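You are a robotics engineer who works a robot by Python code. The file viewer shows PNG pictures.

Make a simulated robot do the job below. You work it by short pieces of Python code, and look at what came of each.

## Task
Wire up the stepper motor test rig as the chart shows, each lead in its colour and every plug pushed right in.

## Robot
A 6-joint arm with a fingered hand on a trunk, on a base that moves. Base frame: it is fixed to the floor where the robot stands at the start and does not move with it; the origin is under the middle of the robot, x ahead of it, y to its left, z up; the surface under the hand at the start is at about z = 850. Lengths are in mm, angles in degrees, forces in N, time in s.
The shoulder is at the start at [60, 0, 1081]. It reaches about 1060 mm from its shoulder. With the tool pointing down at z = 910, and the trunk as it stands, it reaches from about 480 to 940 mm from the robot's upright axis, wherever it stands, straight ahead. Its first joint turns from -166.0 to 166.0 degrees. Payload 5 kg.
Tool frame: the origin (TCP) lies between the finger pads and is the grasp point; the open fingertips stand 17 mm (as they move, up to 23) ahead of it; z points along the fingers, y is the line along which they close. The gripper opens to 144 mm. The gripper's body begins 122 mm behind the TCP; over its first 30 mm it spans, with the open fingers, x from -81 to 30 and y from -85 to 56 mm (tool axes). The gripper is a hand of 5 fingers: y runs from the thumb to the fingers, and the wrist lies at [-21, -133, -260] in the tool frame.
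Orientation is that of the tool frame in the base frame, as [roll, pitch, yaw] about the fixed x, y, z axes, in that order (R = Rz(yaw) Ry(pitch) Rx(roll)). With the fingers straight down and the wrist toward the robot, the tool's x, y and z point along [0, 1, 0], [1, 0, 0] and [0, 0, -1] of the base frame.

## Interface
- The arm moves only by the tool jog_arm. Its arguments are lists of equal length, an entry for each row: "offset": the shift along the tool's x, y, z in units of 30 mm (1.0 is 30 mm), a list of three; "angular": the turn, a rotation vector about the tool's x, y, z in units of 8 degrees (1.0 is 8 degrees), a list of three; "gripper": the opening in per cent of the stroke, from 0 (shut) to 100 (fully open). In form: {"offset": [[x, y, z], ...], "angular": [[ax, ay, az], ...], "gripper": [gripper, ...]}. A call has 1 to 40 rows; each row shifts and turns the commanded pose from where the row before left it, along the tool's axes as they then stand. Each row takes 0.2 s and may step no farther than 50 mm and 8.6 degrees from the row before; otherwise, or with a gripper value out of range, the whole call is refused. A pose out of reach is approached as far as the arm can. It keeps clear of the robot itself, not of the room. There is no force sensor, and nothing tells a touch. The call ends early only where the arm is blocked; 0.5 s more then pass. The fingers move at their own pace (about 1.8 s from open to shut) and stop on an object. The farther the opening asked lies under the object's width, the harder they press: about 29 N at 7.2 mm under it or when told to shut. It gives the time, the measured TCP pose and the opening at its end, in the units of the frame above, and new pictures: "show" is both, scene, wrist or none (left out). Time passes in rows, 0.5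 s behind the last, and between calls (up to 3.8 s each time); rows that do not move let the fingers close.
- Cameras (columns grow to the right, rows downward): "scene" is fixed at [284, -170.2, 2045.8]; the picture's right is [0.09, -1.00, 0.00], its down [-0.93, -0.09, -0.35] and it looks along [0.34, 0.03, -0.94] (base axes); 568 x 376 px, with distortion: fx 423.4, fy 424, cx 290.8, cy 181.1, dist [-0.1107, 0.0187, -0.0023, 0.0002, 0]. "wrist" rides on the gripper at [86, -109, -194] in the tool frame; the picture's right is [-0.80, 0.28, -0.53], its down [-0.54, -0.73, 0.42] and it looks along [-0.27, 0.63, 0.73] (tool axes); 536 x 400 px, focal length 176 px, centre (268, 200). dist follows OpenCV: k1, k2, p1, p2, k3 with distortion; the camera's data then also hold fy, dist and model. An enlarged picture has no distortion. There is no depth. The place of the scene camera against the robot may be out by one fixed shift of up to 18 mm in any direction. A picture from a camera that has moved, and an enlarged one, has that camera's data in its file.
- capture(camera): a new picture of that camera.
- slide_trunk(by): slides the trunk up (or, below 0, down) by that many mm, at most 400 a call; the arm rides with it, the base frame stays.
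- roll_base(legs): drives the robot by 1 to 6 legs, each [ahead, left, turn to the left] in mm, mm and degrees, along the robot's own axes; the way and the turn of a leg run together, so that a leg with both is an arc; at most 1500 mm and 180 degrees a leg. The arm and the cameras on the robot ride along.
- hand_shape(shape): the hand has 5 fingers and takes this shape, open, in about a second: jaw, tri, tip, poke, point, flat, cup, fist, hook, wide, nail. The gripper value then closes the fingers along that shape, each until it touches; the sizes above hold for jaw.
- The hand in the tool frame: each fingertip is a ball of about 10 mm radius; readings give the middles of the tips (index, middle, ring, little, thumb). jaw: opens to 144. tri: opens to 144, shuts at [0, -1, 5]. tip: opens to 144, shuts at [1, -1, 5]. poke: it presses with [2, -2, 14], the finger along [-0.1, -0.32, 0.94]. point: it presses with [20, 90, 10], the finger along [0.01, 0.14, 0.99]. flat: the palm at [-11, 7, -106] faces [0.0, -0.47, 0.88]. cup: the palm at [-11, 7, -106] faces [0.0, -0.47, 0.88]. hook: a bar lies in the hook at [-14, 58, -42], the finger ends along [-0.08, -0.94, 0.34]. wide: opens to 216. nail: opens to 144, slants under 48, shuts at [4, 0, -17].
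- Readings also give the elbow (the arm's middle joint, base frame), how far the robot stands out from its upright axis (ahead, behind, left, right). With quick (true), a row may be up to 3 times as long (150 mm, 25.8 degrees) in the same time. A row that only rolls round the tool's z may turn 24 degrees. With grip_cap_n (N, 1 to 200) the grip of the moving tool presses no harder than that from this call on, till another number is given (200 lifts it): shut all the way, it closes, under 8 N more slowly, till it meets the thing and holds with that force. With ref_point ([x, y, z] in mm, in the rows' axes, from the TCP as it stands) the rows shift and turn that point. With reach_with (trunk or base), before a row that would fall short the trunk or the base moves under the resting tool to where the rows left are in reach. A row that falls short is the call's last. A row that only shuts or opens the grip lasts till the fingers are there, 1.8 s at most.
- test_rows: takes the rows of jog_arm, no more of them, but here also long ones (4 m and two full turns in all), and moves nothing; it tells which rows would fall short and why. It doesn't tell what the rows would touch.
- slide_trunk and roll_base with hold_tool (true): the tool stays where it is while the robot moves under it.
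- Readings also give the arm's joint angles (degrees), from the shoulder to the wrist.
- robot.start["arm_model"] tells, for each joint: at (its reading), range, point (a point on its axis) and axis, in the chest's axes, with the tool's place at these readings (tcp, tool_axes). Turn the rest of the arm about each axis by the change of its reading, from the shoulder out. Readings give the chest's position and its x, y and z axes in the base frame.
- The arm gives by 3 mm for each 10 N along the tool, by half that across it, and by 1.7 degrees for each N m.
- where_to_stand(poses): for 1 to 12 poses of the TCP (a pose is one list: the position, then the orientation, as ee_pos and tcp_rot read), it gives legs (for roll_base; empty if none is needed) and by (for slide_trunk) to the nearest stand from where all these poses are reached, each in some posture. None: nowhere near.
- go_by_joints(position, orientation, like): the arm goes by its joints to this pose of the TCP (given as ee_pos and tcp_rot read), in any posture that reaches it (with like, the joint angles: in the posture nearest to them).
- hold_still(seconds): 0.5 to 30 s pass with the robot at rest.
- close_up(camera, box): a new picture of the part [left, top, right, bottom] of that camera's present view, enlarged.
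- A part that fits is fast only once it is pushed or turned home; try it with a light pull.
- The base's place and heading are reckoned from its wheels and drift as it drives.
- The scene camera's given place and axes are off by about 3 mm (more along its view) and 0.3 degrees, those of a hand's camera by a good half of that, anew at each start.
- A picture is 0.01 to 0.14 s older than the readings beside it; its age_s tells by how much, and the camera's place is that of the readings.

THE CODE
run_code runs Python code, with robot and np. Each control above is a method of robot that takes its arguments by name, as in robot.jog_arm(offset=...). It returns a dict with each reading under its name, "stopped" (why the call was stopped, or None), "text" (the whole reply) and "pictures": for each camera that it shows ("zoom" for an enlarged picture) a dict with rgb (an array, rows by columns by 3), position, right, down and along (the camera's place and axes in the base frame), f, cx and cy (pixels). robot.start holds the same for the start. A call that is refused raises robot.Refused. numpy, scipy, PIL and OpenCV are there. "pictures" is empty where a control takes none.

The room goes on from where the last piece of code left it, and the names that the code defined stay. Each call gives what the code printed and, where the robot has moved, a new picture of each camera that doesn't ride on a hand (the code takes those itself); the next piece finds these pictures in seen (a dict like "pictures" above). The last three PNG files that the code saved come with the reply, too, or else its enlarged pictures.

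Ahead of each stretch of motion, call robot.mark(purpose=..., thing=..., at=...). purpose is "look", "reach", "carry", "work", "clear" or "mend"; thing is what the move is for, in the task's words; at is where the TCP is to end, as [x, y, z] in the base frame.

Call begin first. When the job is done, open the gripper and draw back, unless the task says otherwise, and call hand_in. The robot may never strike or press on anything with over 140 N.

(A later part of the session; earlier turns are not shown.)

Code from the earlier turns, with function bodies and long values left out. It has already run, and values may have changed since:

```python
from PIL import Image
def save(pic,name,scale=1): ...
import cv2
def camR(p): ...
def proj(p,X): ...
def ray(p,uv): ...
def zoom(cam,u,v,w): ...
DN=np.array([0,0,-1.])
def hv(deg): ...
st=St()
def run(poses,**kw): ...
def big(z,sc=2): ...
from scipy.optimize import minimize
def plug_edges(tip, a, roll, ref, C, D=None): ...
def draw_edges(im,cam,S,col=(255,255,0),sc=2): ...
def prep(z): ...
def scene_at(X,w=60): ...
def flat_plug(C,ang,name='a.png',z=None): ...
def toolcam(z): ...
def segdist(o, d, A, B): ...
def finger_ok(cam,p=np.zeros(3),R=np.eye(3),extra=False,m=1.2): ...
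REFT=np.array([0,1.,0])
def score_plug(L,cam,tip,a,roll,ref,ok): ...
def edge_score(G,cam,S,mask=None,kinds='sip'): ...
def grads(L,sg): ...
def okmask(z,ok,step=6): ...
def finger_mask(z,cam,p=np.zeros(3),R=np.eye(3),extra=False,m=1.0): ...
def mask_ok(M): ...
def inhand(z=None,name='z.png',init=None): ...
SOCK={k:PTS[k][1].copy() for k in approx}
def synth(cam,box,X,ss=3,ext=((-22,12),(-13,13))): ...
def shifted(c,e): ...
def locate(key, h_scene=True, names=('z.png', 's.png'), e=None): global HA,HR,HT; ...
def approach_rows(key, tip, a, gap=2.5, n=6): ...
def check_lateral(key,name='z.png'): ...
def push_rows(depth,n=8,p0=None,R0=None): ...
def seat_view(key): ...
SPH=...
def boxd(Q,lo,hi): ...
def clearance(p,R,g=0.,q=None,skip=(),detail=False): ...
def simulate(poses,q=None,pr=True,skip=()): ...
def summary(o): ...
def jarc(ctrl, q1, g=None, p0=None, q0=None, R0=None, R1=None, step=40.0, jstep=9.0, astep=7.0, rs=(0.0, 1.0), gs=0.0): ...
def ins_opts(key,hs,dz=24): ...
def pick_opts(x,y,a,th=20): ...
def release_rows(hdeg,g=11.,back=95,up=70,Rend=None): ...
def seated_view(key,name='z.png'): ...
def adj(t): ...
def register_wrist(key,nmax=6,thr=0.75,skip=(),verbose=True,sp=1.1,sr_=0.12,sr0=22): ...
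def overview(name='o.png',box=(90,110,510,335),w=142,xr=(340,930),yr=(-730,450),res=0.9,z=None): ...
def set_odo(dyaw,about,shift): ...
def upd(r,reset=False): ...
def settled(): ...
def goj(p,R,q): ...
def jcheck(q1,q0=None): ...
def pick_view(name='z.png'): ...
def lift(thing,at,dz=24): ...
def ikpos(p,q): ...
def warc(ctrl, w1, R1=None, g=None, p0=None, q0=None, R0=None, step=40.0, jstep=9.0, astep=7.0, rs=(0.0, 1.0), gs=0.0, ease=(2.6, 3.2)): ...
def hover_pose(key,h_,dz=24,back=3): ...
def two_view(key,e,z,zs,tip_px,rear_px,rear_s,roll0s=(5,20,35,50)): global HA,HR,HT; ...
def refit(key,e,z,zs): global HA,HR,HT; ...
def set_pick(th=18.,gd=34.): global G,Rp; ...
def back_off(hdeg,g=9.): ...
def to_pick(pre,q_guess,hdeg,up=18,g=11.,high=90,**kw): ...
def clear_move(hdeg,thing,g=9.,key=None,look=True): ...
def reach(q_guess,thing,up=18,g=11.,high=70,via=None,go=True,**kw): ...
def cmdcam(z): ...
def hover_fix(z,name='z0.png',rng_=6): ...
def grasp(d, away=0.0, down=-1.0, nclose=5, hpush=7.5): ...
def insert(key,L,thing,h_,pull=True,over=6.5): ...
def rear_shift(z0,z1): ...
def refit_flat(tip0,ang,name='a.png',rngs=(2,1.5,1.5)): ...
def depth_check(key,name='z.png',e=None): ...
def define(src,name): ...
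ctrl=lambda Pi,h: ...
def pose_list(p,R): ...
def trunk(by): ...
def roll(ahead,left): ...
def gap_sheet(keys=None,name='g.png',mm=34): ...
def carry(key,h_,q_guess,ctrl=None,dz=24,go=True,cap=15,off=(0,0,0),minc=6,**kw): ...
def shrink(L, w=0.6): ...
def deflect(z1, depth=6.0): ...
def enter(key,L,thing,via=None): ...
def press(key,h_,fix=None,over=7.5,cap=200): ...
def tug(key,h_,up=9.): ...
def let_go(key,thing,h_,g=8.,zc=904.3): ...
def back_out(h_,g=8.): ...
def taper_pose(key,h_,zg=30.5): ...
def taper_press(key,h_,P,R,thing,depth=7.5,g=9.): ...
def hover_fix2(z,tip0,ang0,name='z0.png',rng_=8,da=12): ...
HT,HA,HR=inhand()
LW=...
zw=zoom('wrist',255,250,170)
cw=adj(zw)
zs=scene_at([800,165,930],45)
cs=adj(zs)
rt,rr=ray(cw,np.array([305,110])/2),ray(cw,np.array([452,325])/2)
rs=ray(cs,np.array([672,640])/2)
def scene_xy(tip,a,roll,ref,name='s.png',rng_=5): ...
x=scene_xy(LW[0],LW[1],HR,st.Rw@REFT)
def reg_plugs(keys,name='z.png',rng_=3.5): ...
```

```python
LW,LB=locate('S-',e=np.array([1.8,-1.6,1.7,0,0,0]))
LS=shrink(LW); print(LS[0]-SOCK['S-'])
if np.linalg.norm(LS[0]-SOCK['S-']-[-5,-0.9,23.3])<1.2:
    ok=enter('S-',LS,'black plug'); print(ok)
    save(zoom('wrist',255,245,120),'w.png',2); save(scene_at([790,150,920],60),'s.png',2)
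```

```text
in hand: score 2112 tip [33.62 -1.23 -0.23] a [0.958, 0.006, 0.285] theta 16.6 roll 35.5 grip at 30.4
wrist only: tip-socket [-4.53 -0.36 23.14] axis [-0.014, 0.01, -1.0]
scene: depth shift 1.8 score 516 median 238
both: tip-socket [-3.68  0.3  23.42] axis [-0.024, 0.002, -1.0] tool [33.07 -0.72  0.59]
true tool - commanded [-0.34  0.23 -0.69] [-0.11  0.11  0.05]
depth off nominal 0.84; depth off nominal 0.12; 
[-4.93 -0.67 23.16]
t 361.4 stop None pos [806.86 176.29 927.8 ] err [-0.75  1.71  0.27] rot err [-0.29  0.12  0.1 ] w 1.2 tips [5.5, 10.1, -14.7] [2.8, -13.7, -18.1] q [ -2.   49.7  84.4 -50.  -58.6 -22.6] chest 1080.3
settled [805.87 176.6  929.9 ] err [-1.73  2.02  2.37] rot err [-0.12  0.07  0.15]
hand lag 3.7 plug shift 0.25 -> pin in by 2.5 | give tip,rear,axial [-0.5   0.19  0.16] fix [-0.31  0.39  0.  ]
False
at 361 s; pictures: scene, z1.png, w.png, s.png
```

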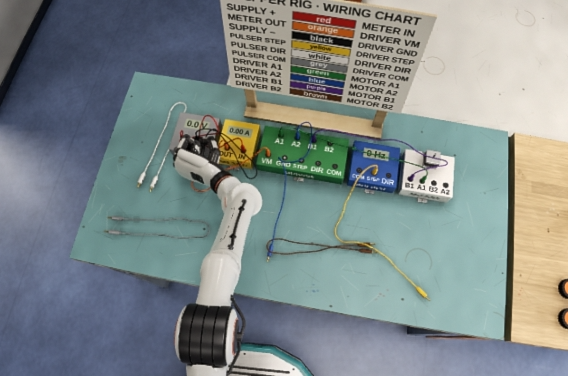

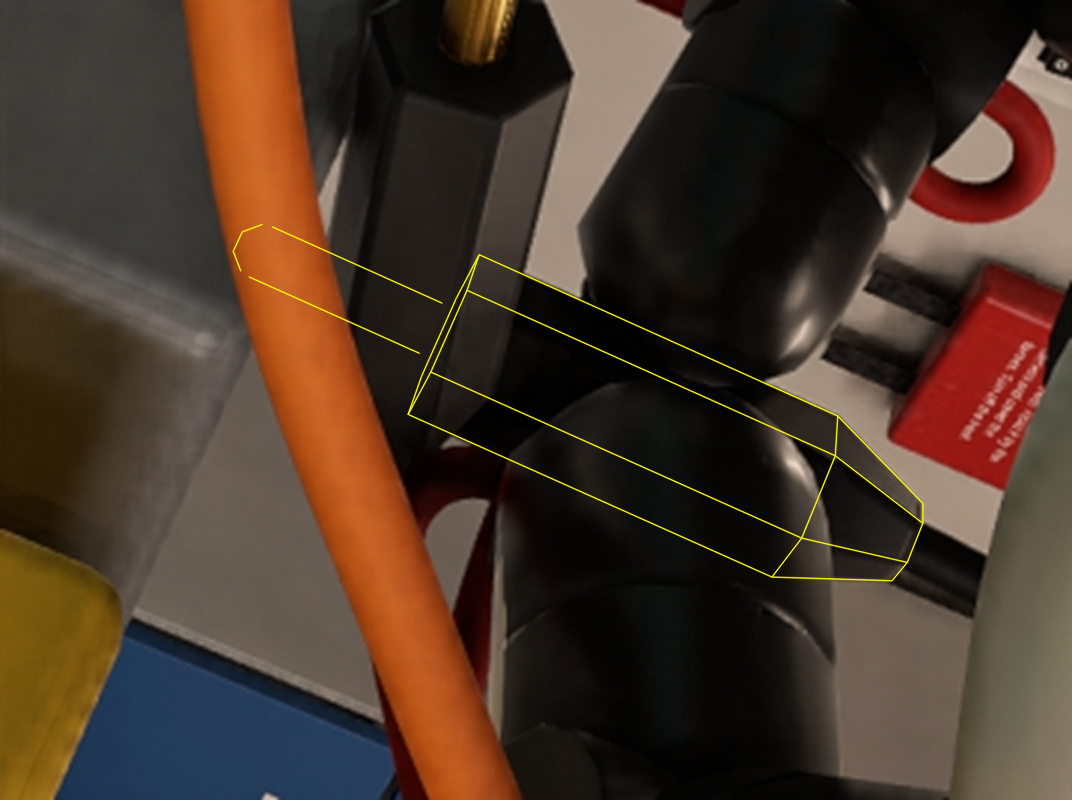

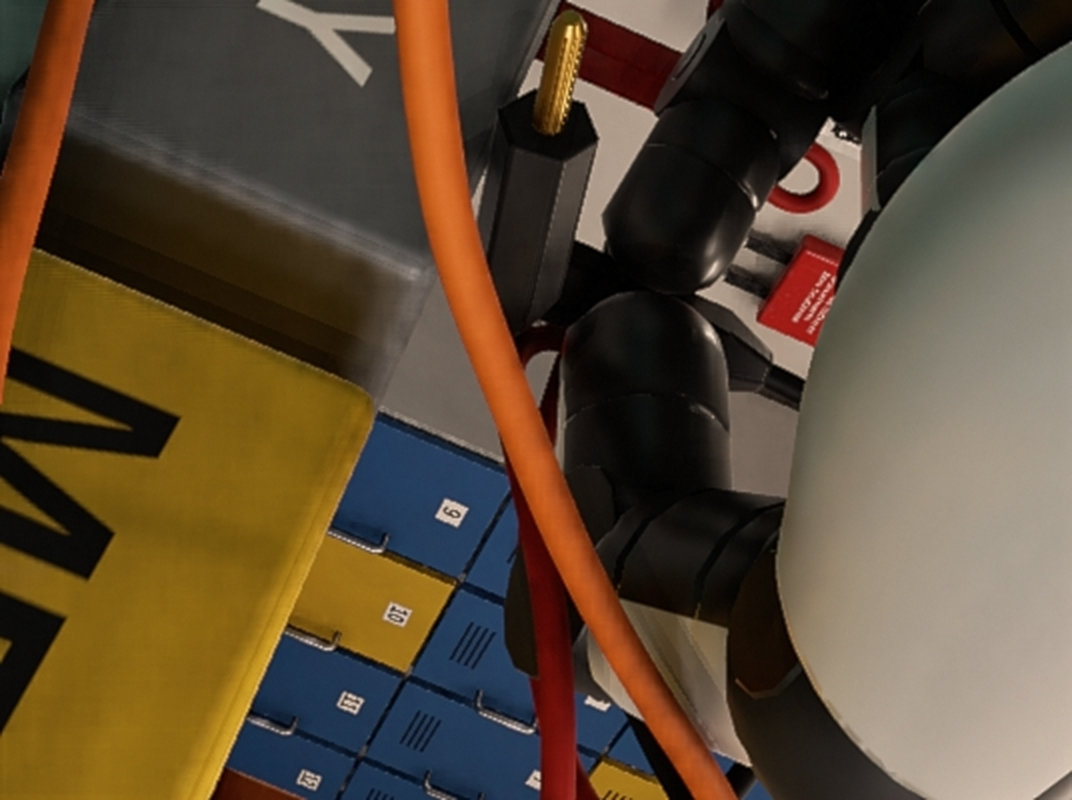

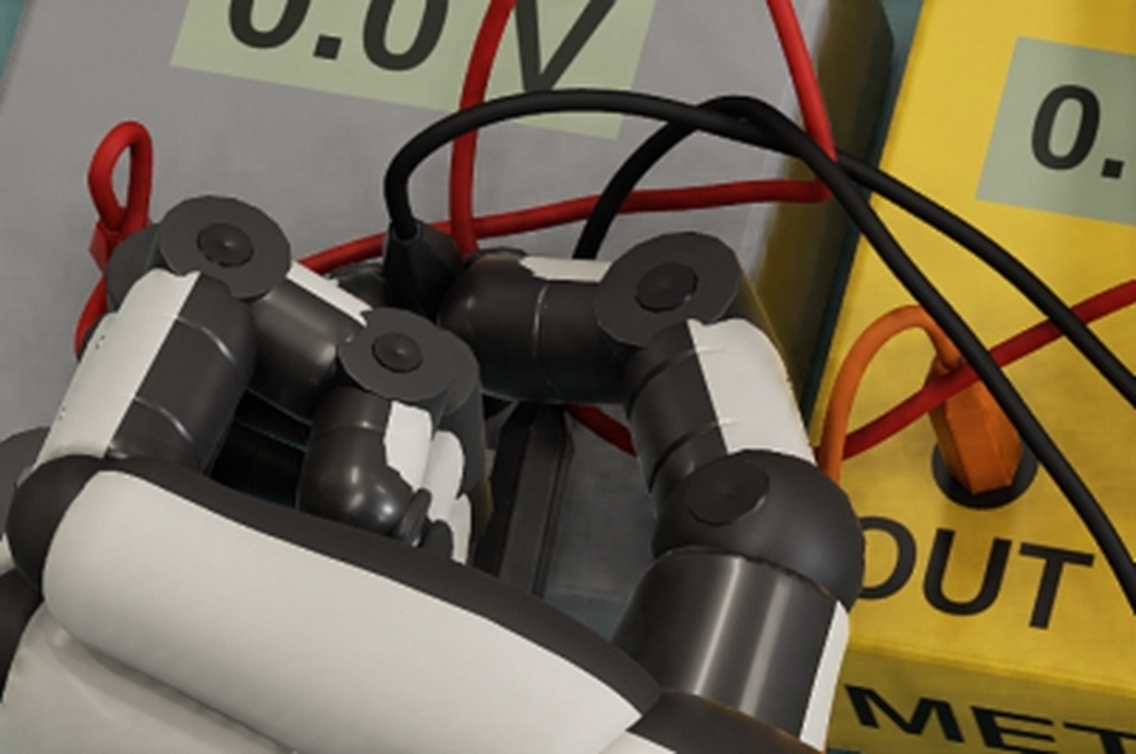

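```python
o_=reg_plugs(['S+','MOUT','MIN'])
w=robot.capture(camera='wrist')['pictures']['wrist']; cw=adj(w); ct=toolcam(w)
Rw=camR(cw).T@camR(ct); pw=cw['position']-Rw@ct['position']
print('cam',cw['position'],'tip-socket (uncorrected)',pw+Rw@HT-SOCK['S-'])
x=scene_xy(SOCK['S-']+[0,0,-6.5],Rw@HA,HR,Rw@REFT)
z=zoom('wrist',250,236,36); im=big(z); Image.fromarray(np.clip(255*(im/255.)**0.5,0,255).astype(np.uint8)).save('w.png')
```

```text
S+ n [-0.72  0.7   0.  ] seen off: side 2.71 up 0.66 score 2704
MOUT n [-0.29  0.96  0.  ] seen off: side 2.32 up 0.82 score 4578
MIN n [-0.01  1.    0.  ] seen off: side 1.64 up 0.97 score 2968
cam [620.47  35.21 900.9 ] tip-socket (uncorrected) [-0.97  2.07 -3.46]
scene shift (np.float64(3.25), np.float64(1.5)) 310 80
at 361 s; pictures: z.png, s.png, w.png
```

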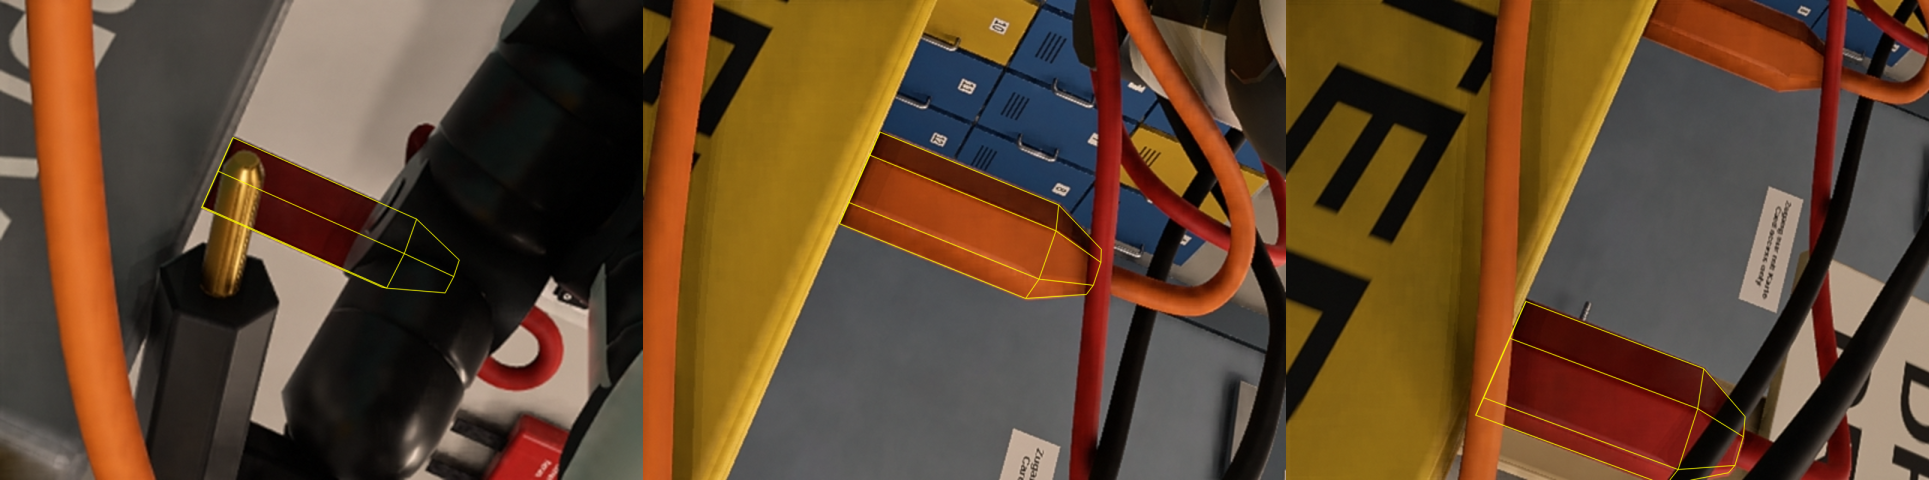

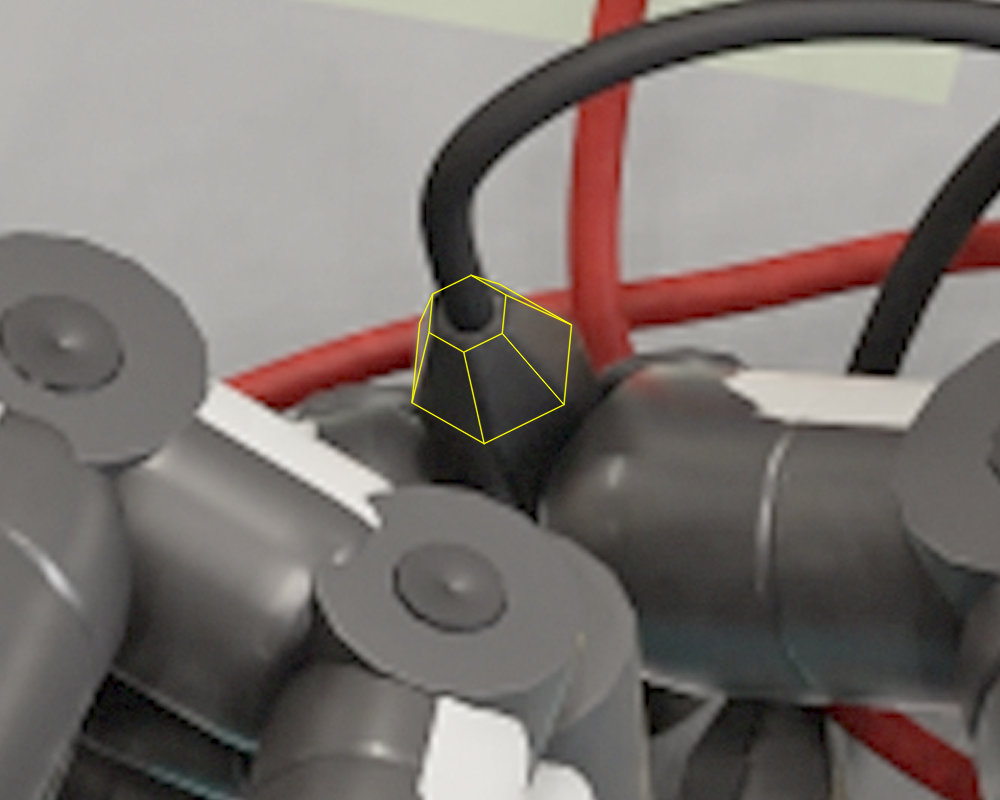

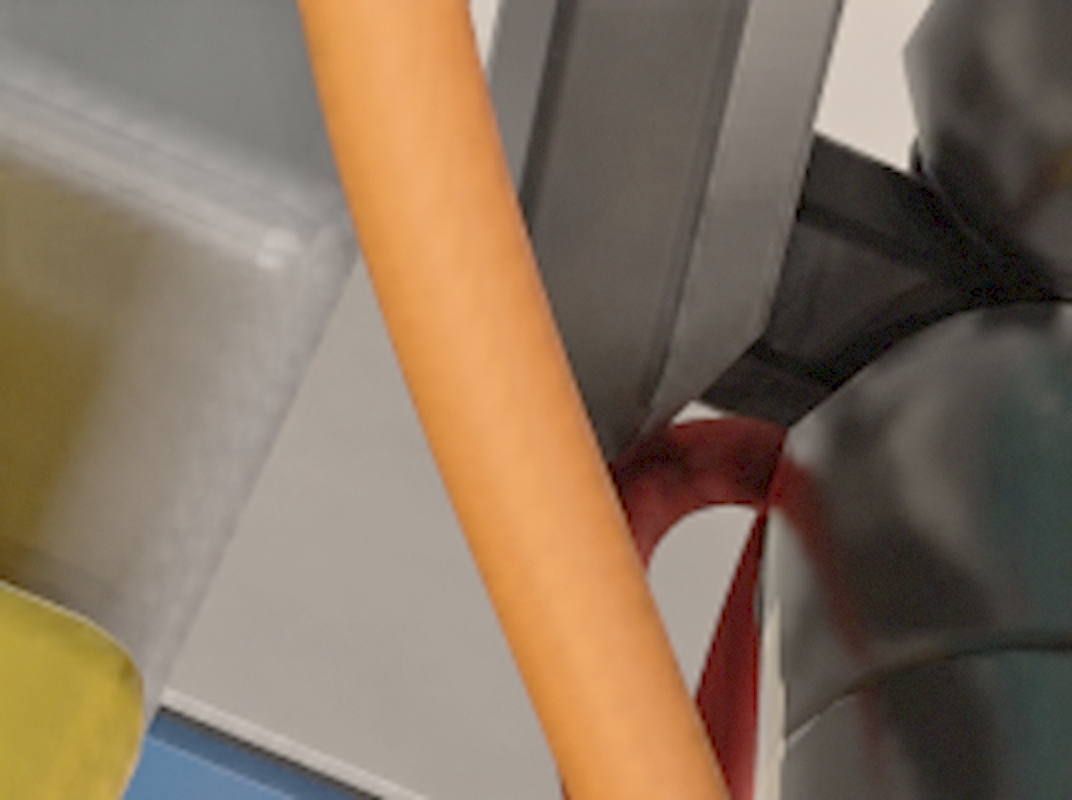

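```python
st.e=np.array([2.0,-1.6,-0.3,0,0,0])
press('S-',10,fix=np.array([-1.0,-0.3,0]),over=8.5)
o_=reg_plugs(['S+','MOUT','MIN'])
save(zoom('wrist',255,245,120),'w.png',2)
```

```text
t 362.9 stop None pos [807.06 175.99 915.9 ] err [0.94 1.8  6.37] rot err [-0.26 -0.18  0.  ] w 0.0 tips [5.5, 10.1, -14.7] [2.2, -12.8, -16.9] q [ -1.9  51.2  84.1 -48.9 -59.3 -23.9] chest 1080.3
camera height corrected by 2.3
camera [624.27  32.23 887.7 ] px/mm at plug 14.3
S+ n [-0.72  0.69  0.  ] seen off: side 3.92 up 1.37 score 1115
MOUT n [-0.3   0.95  0.  ] seen off: side 1.07 up 2.51 score 3396
MIN n [-0.02  1.    0.  ] seen off: side 0.85 up -1.24 score 2254
at 363 s; pictures: scene, z2.png, z.png, w.png
```

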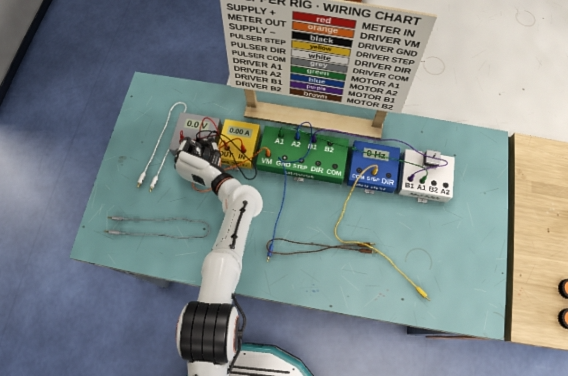

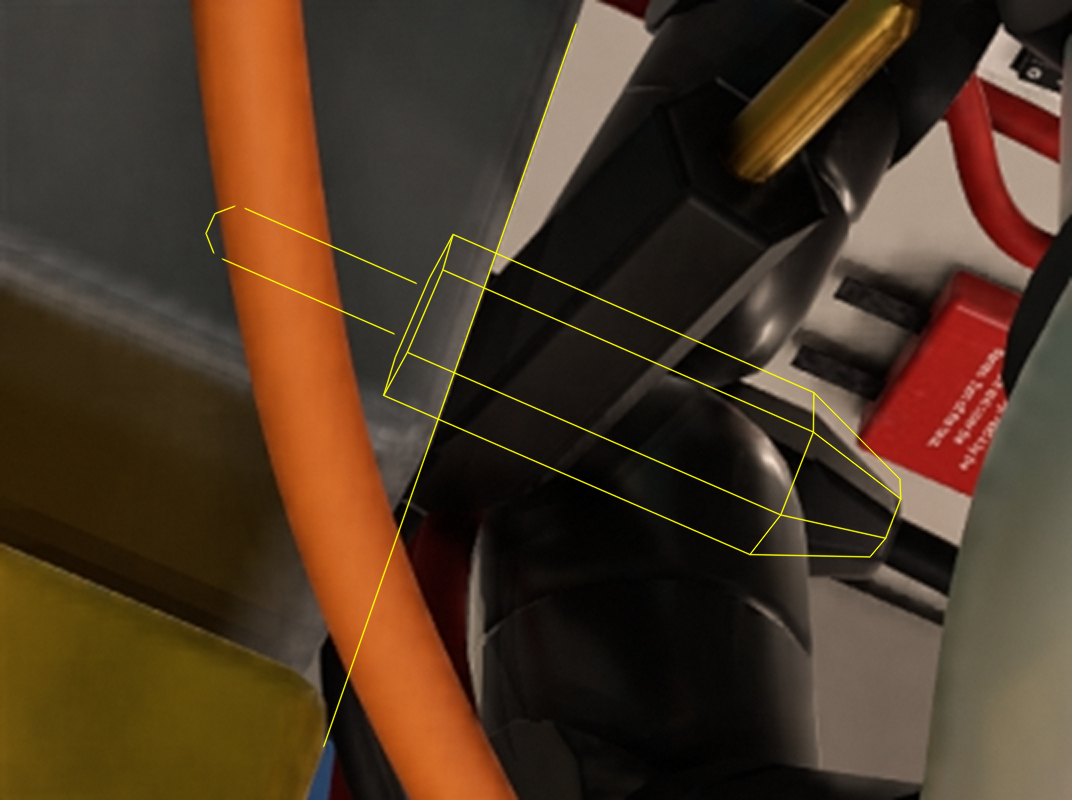

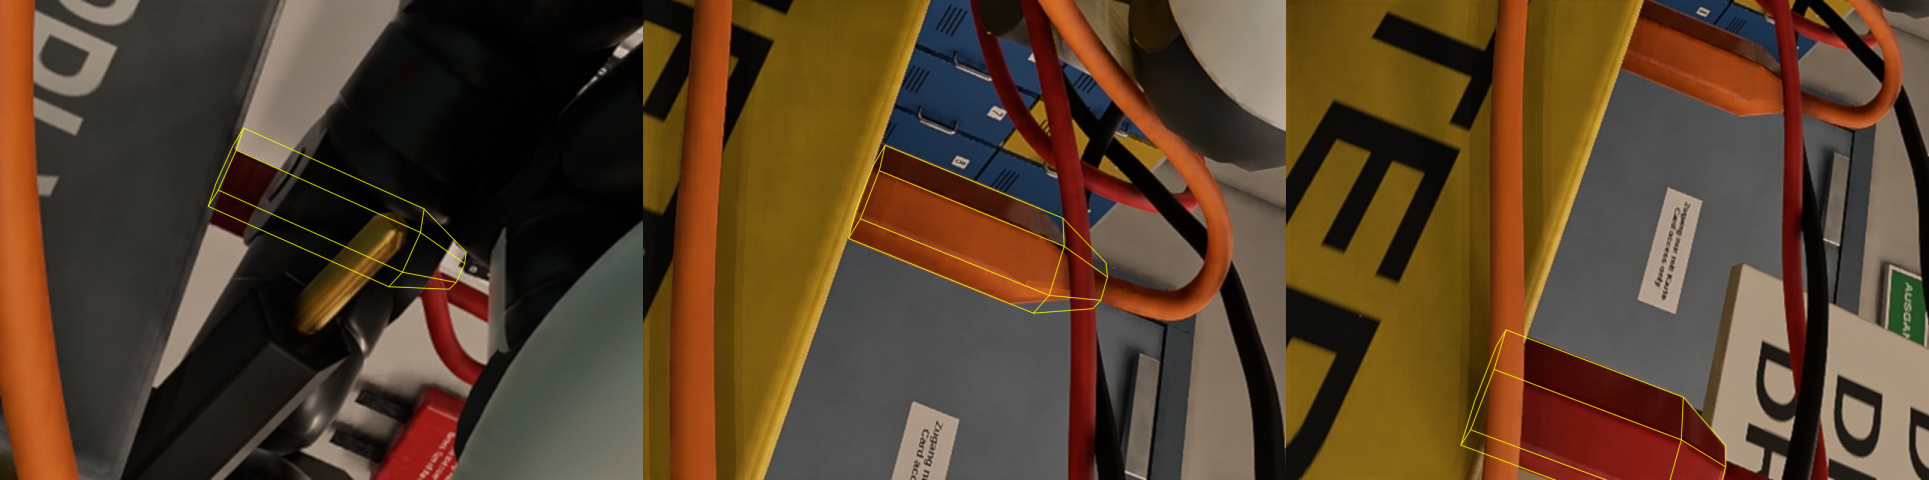

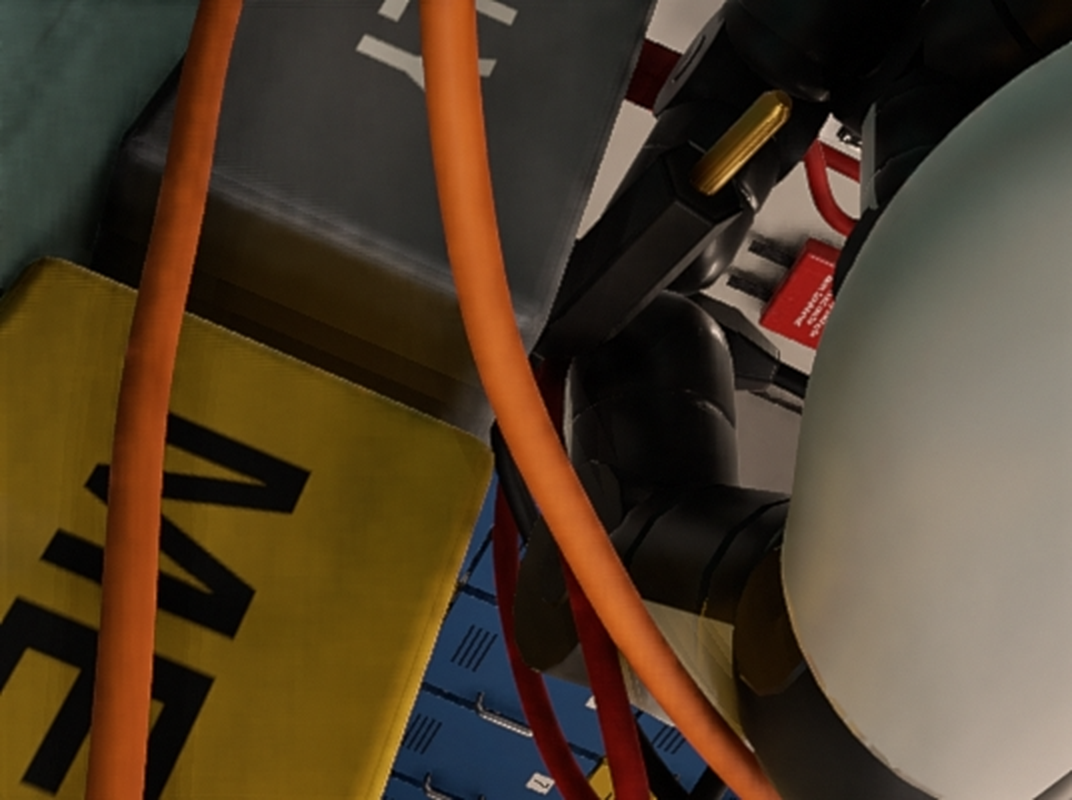

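```python
tug('S-',10,up=10); let_go('S-','black plug',10)
save(zoom('wrist',255,245,120),'w.png',2)
```

```text
t 364.4 stop None pos [804.95 176.39 916.4 ] err [-1.55  2.12 -3.13] rot err [-0.32  0.12  0.  ] w 0.0 tips [5.5, 9.5, -14.6] [3.1, -14.1, -17.1] q [ -1.9  50.6  84.7 -49.1 -59.2 -23.8] chest 1081.2
camera height corrected by 1.8
camera [621.37  32.41 890.29] px/mm at plug 14.2
t 366.4 stop None pos [805.46 175.59 935.4 ] err [-1.05  1.32  1.46] rot err [-0.32  0.12  0.  ] w 10.7 tips [4.8, 13.5, -17.0] [3.5, -14.0, -19.4] q [ -2.   48.9  84.8 -50.5 -58.4 -22.2] chest 1081.3
camera z 906.8897616673902
at 366 s; pictures: scene, z.png, g.png, w.png
```

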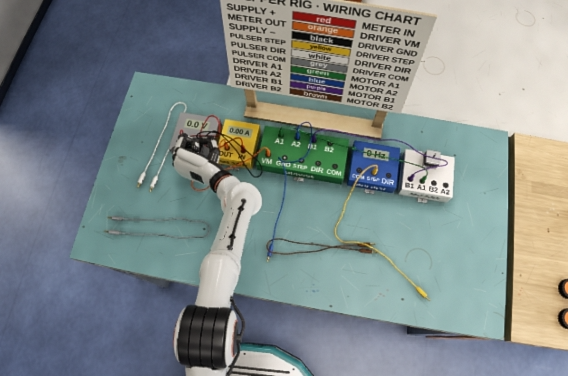

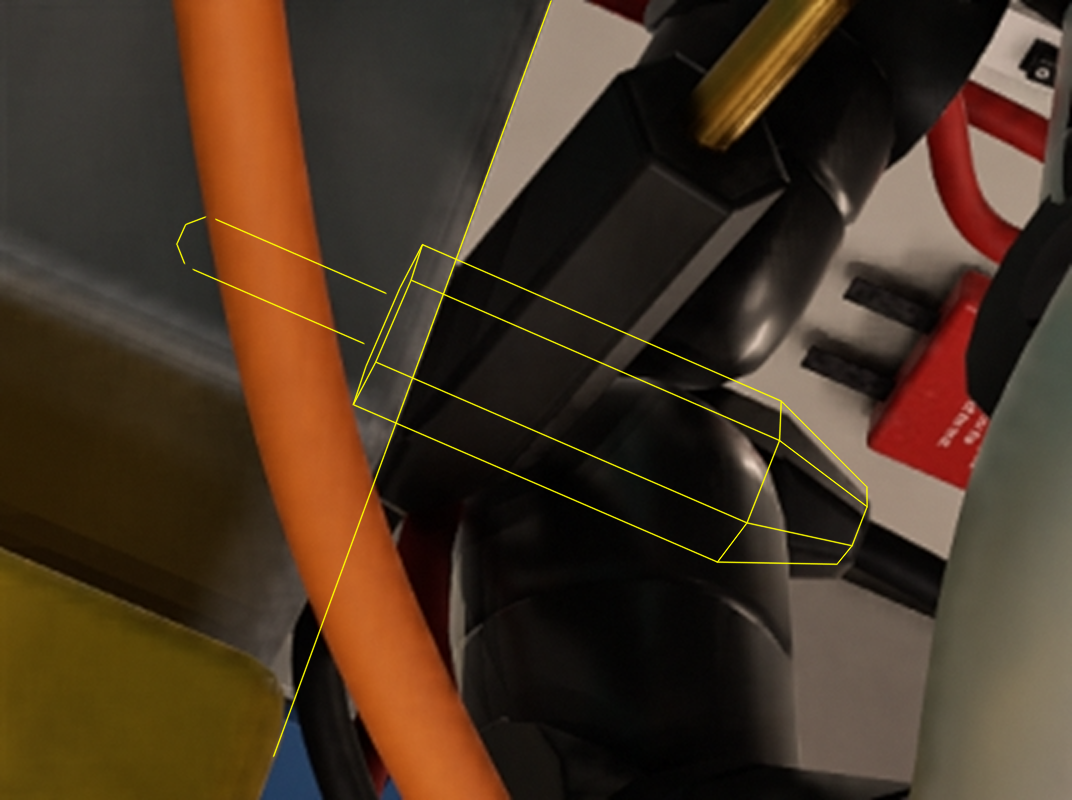

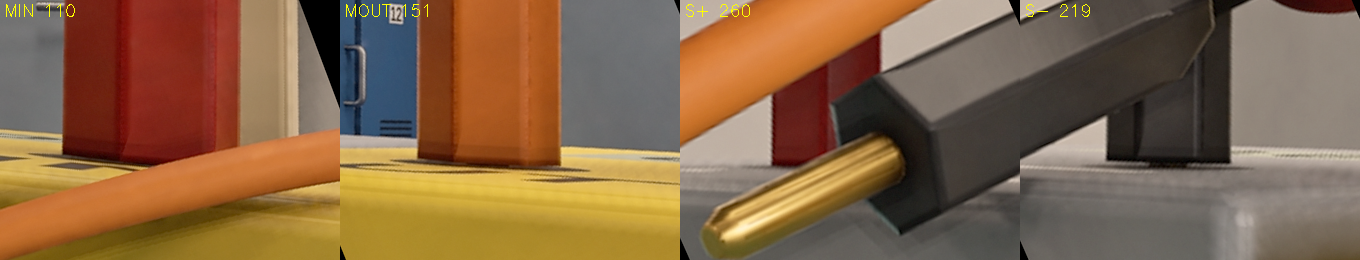

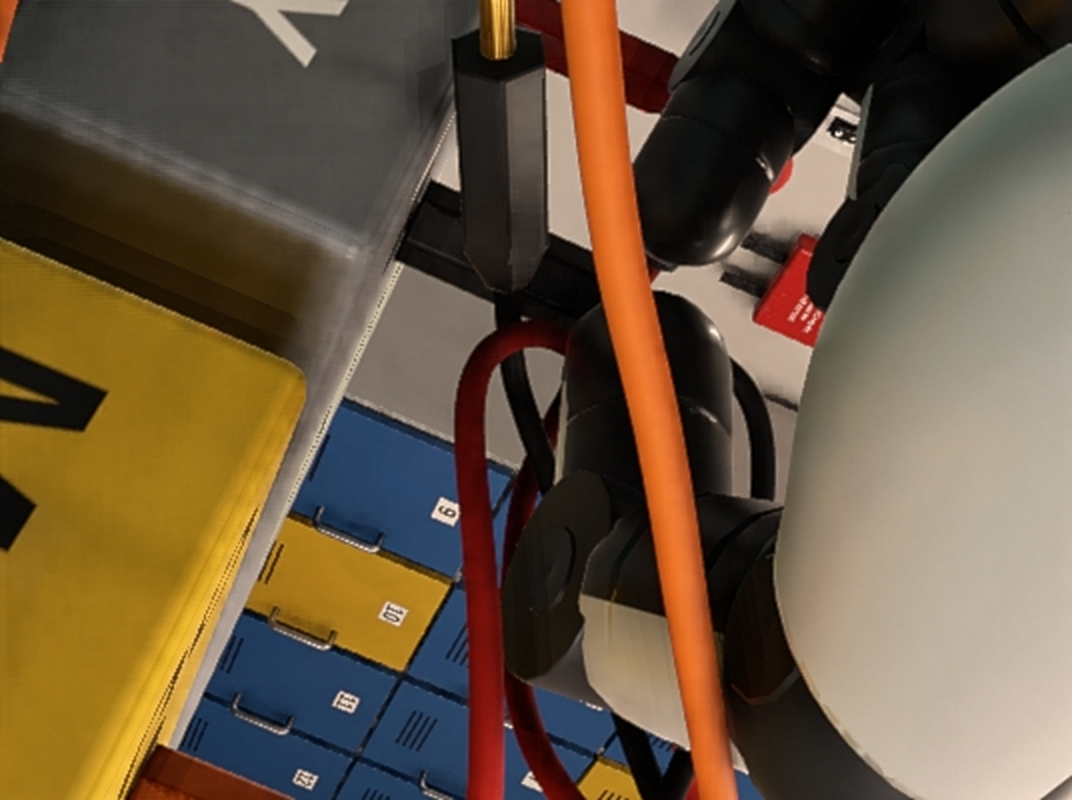

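```python
gap_sheet(['S-','MOUT','MIN'],mm=17)
im=np.array(Image.open('g.png'))[:,:1020]; Image.fromarray(cv2.resize(im,None,fx=1.6,fy=1.6,interpolation=cv2.INTER_CUBIC)).save('g.png')
save(scene_at([790,150,920],60),'s.png',2)
print(taper_pose('S-',10)[0],st.cp)
```

```text
camera z 906.8897616673902
[807.95 174.06 933.62] [806.51 174.27 933.94]
at 366 s; pictures: g.png, s.png
```

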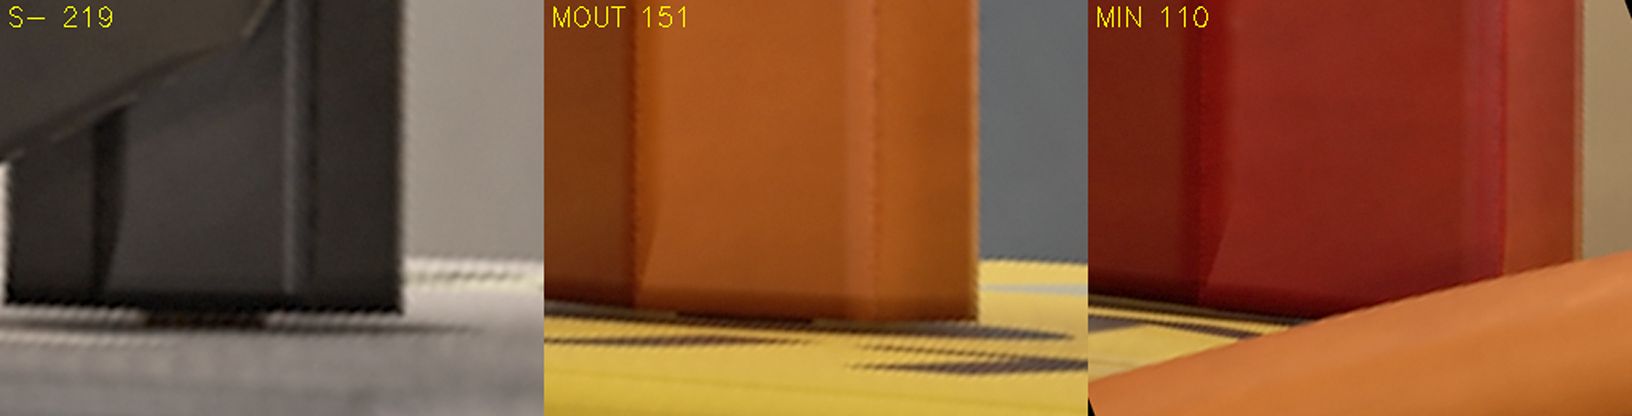

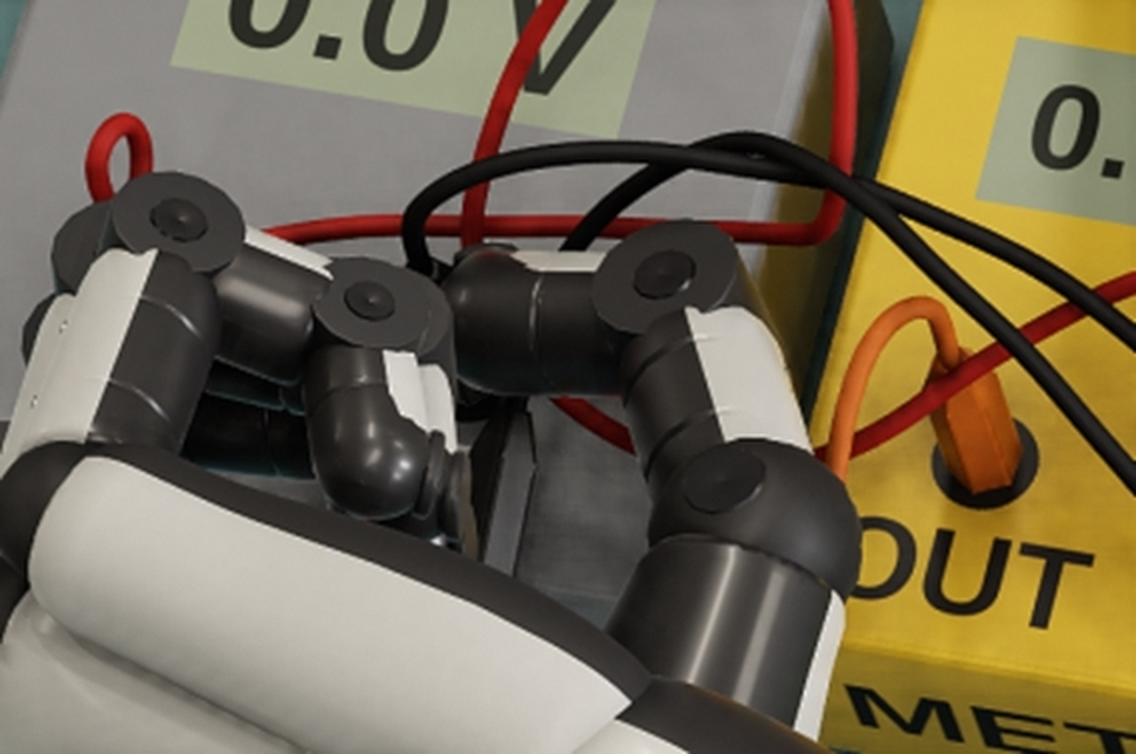

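```python
taper_press('S-',10,st.cp+[0.3,0,0.3],st.cR,'black plug')
gap_sheet(['S-','MOUT','MIN'],mm=17)
im=np.array(Image.open('g.png'))[:,:1020]; Image.fromarray(cv2.resize(im,None,fx=1.6,fy=1.6,interpolation=cv2.INTER_CUBIC)).save('g.png')
save(zoom('wrist',255,245,120),'w.png',2)
```

```text
t 367.7 stop None pos [804.86 174.69 935.3 ] err [-1.95  0.42  1.06] rot err [-0.32  0.12  0.  ] w 4.3 tips [4.9, 11.6, -15.9] [2.8, -11.7, -18.4] q [ -1.9  48.8  84.9 -50.5 -58.4 -22.2] chest 1081.3
t 369.1 stop None pos [806.16 175.19 931.2 ] err [-0.65  0.93  4.46] rot err [-0.31 -0.08  0.01] w 4.9 tips [4.9, 11.6, -15.9] [1.4, -11.6, -18.3] q [ -1.8  49.5  84.7 -50.1 -58.8 -22.7] chest 1081.5
t 370.2 stop None pos [804.86 174.09 934.7 ] err [-1.95 -0.18 -0.04] rot err [-0.27  0.02  0.1 ] w 4.2 tips [4.9, 11.2, -17.6] [3.6, -11.1, -17.8] q [ -1.8  48.8  85.  -50.5 -58.5 -22.2] chest 1081.1
camera z 906.6923774813962
camera z 906.6923774813962
at 370 s; pictures: scene, g.png, w.png
```

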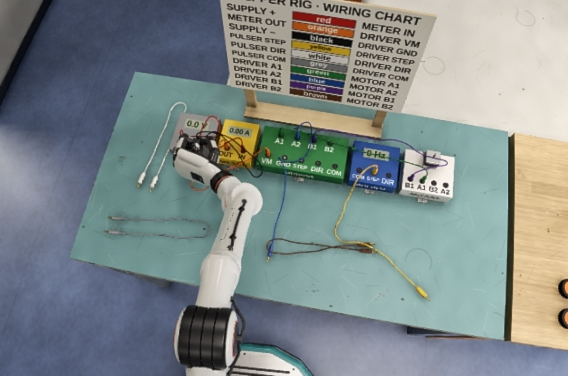

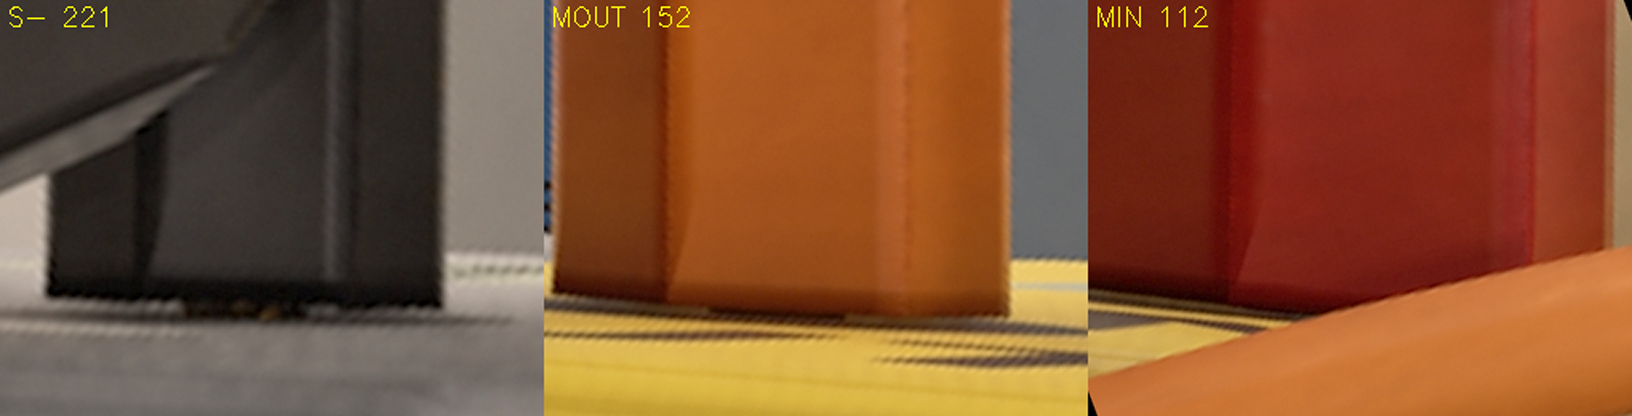

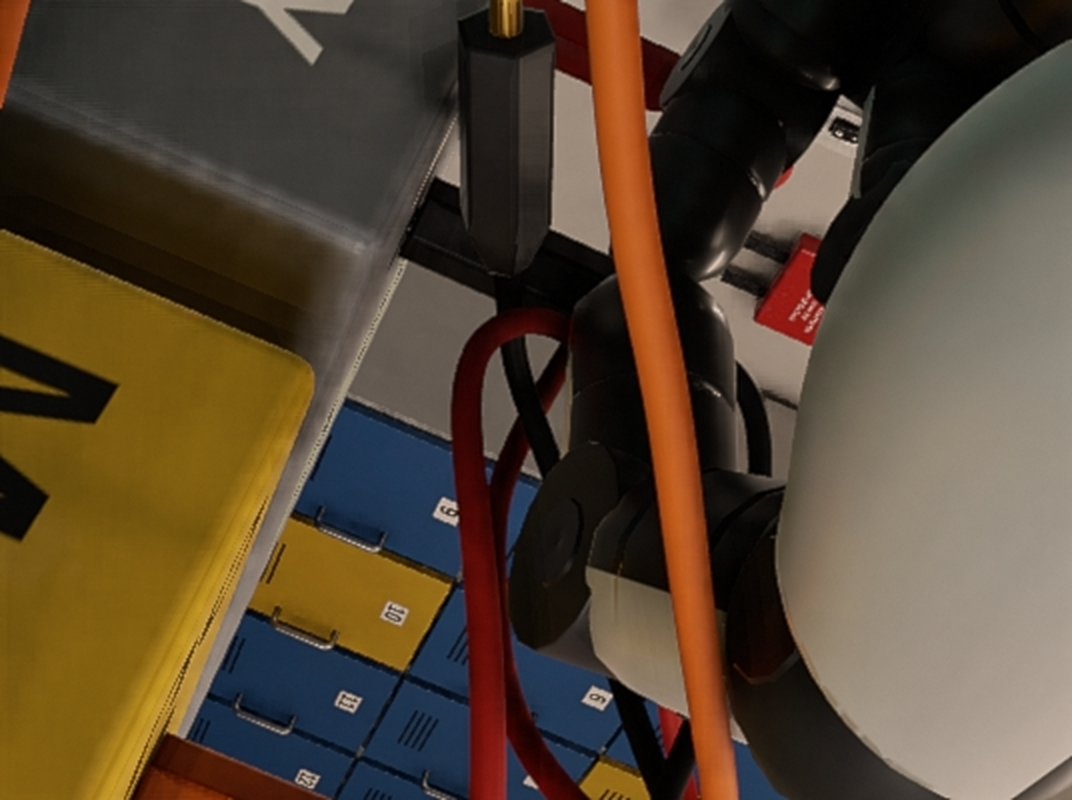

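```python
robot.mark(purpose='clear',thing='black plug',at=(st.cp-hv(10)*60+[0,0,28]).tolist())
h=hv(10); p0=st.cp.copy()
run([(p0,st.cR,8.)]+[(p0-h*a+[0,0,b],st.cR,8.) for a,b in ((1,0),(6,0.5),(19,3),(37,11),(52,21),(60,28))])
save(robot.capture(camera='wrist')['pictures']['wrist'],'w.png',2); save(scene_at([770,100,920],100),'s.png',2)
gap_sheet(['S-','S+'],mm=17)
```

```text
t 372.5 stop None pos [746.99 164.81 962.  ] err [-0.73  0.96 -0.74] rot err [-0.33  0.01  0.11] w 11.8 tips [3.8, 17.3, -14.3] [2.6, -17.0, -18.0] q [ -1.1  38.6  98.9 -47.6 -61.  -25.6] chest 1081.1
camera z 934.1908270237668
at 372 s; pictures: scene, w.png, s.png, g.png
```

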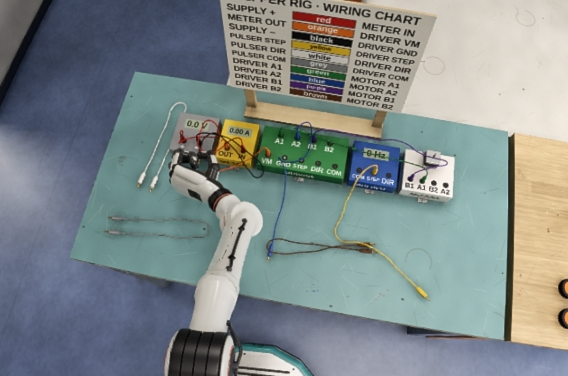

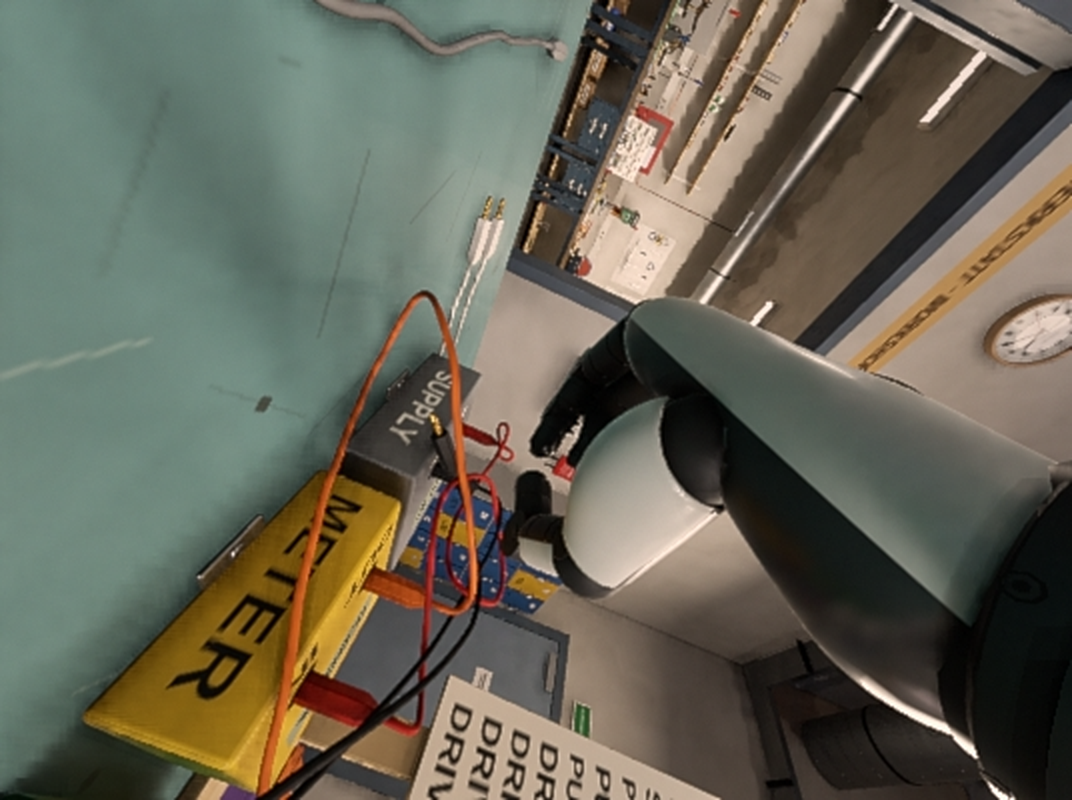

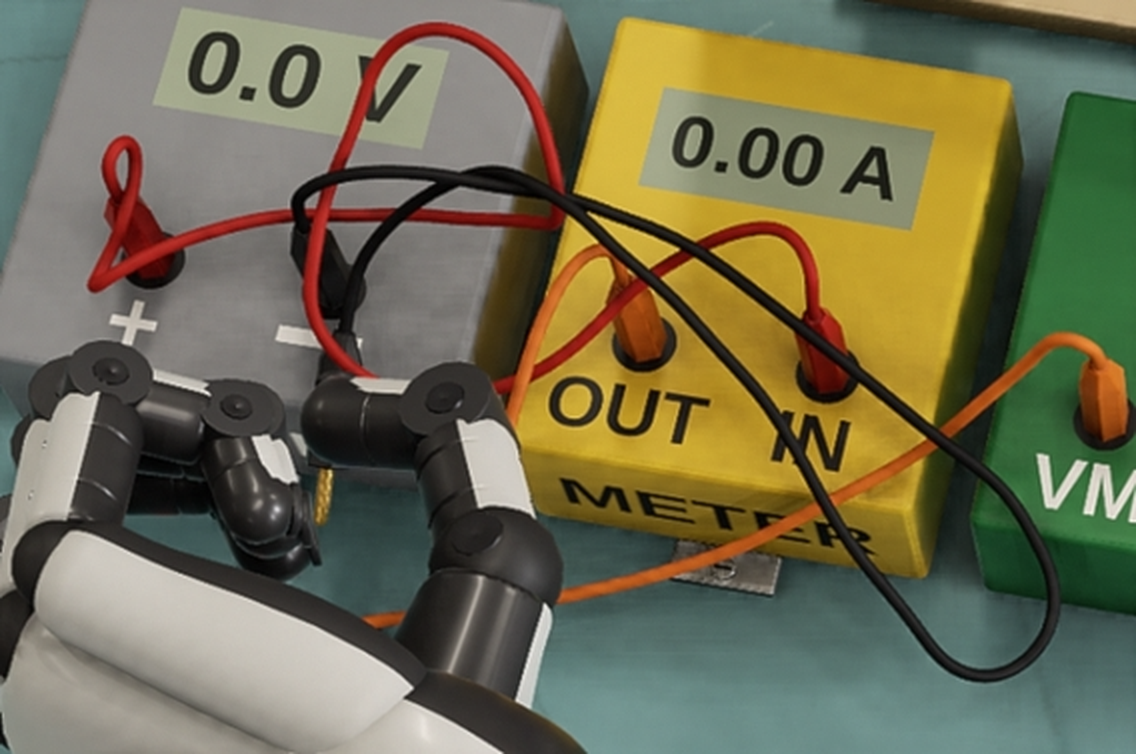

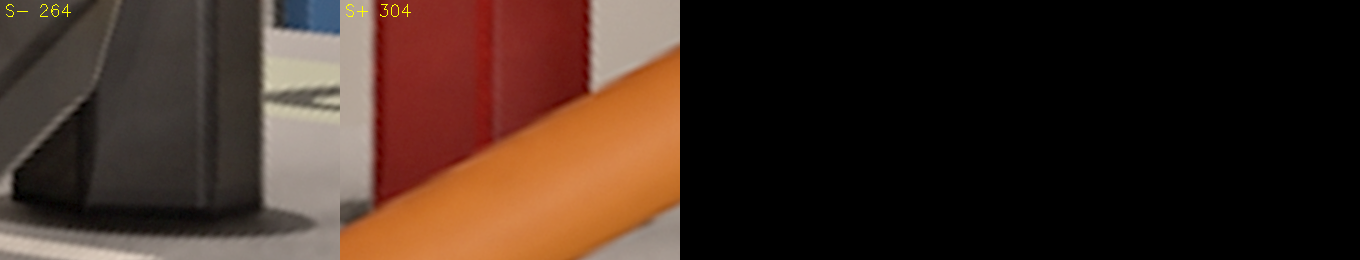

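```python
o_=reg_plugs(['S+','S-','MOUT','MIN'])
zw=zoom('wrist',232,238,64); save(zw,'w.png',2)
zs=scene_at([770,150,915],40); save(zs,'s.png',2)
```

```text
S+ n [-0.64  0.77  0.  ] seen off: side 1.37 up -1.22 score 3864
S- n [-0.53  0.85  0.  ] seen off: side 1.72 up -1.72 score 2001
MOUT n [-0.27  0.96  0.  ] seen off: side 1.68 up -1.68 score 3370
MIN n [-0.06  1.    0.  ] seen off: side 1.5 up -1.73 score 3236
at 372 s; pictures: w.png, s.png
```

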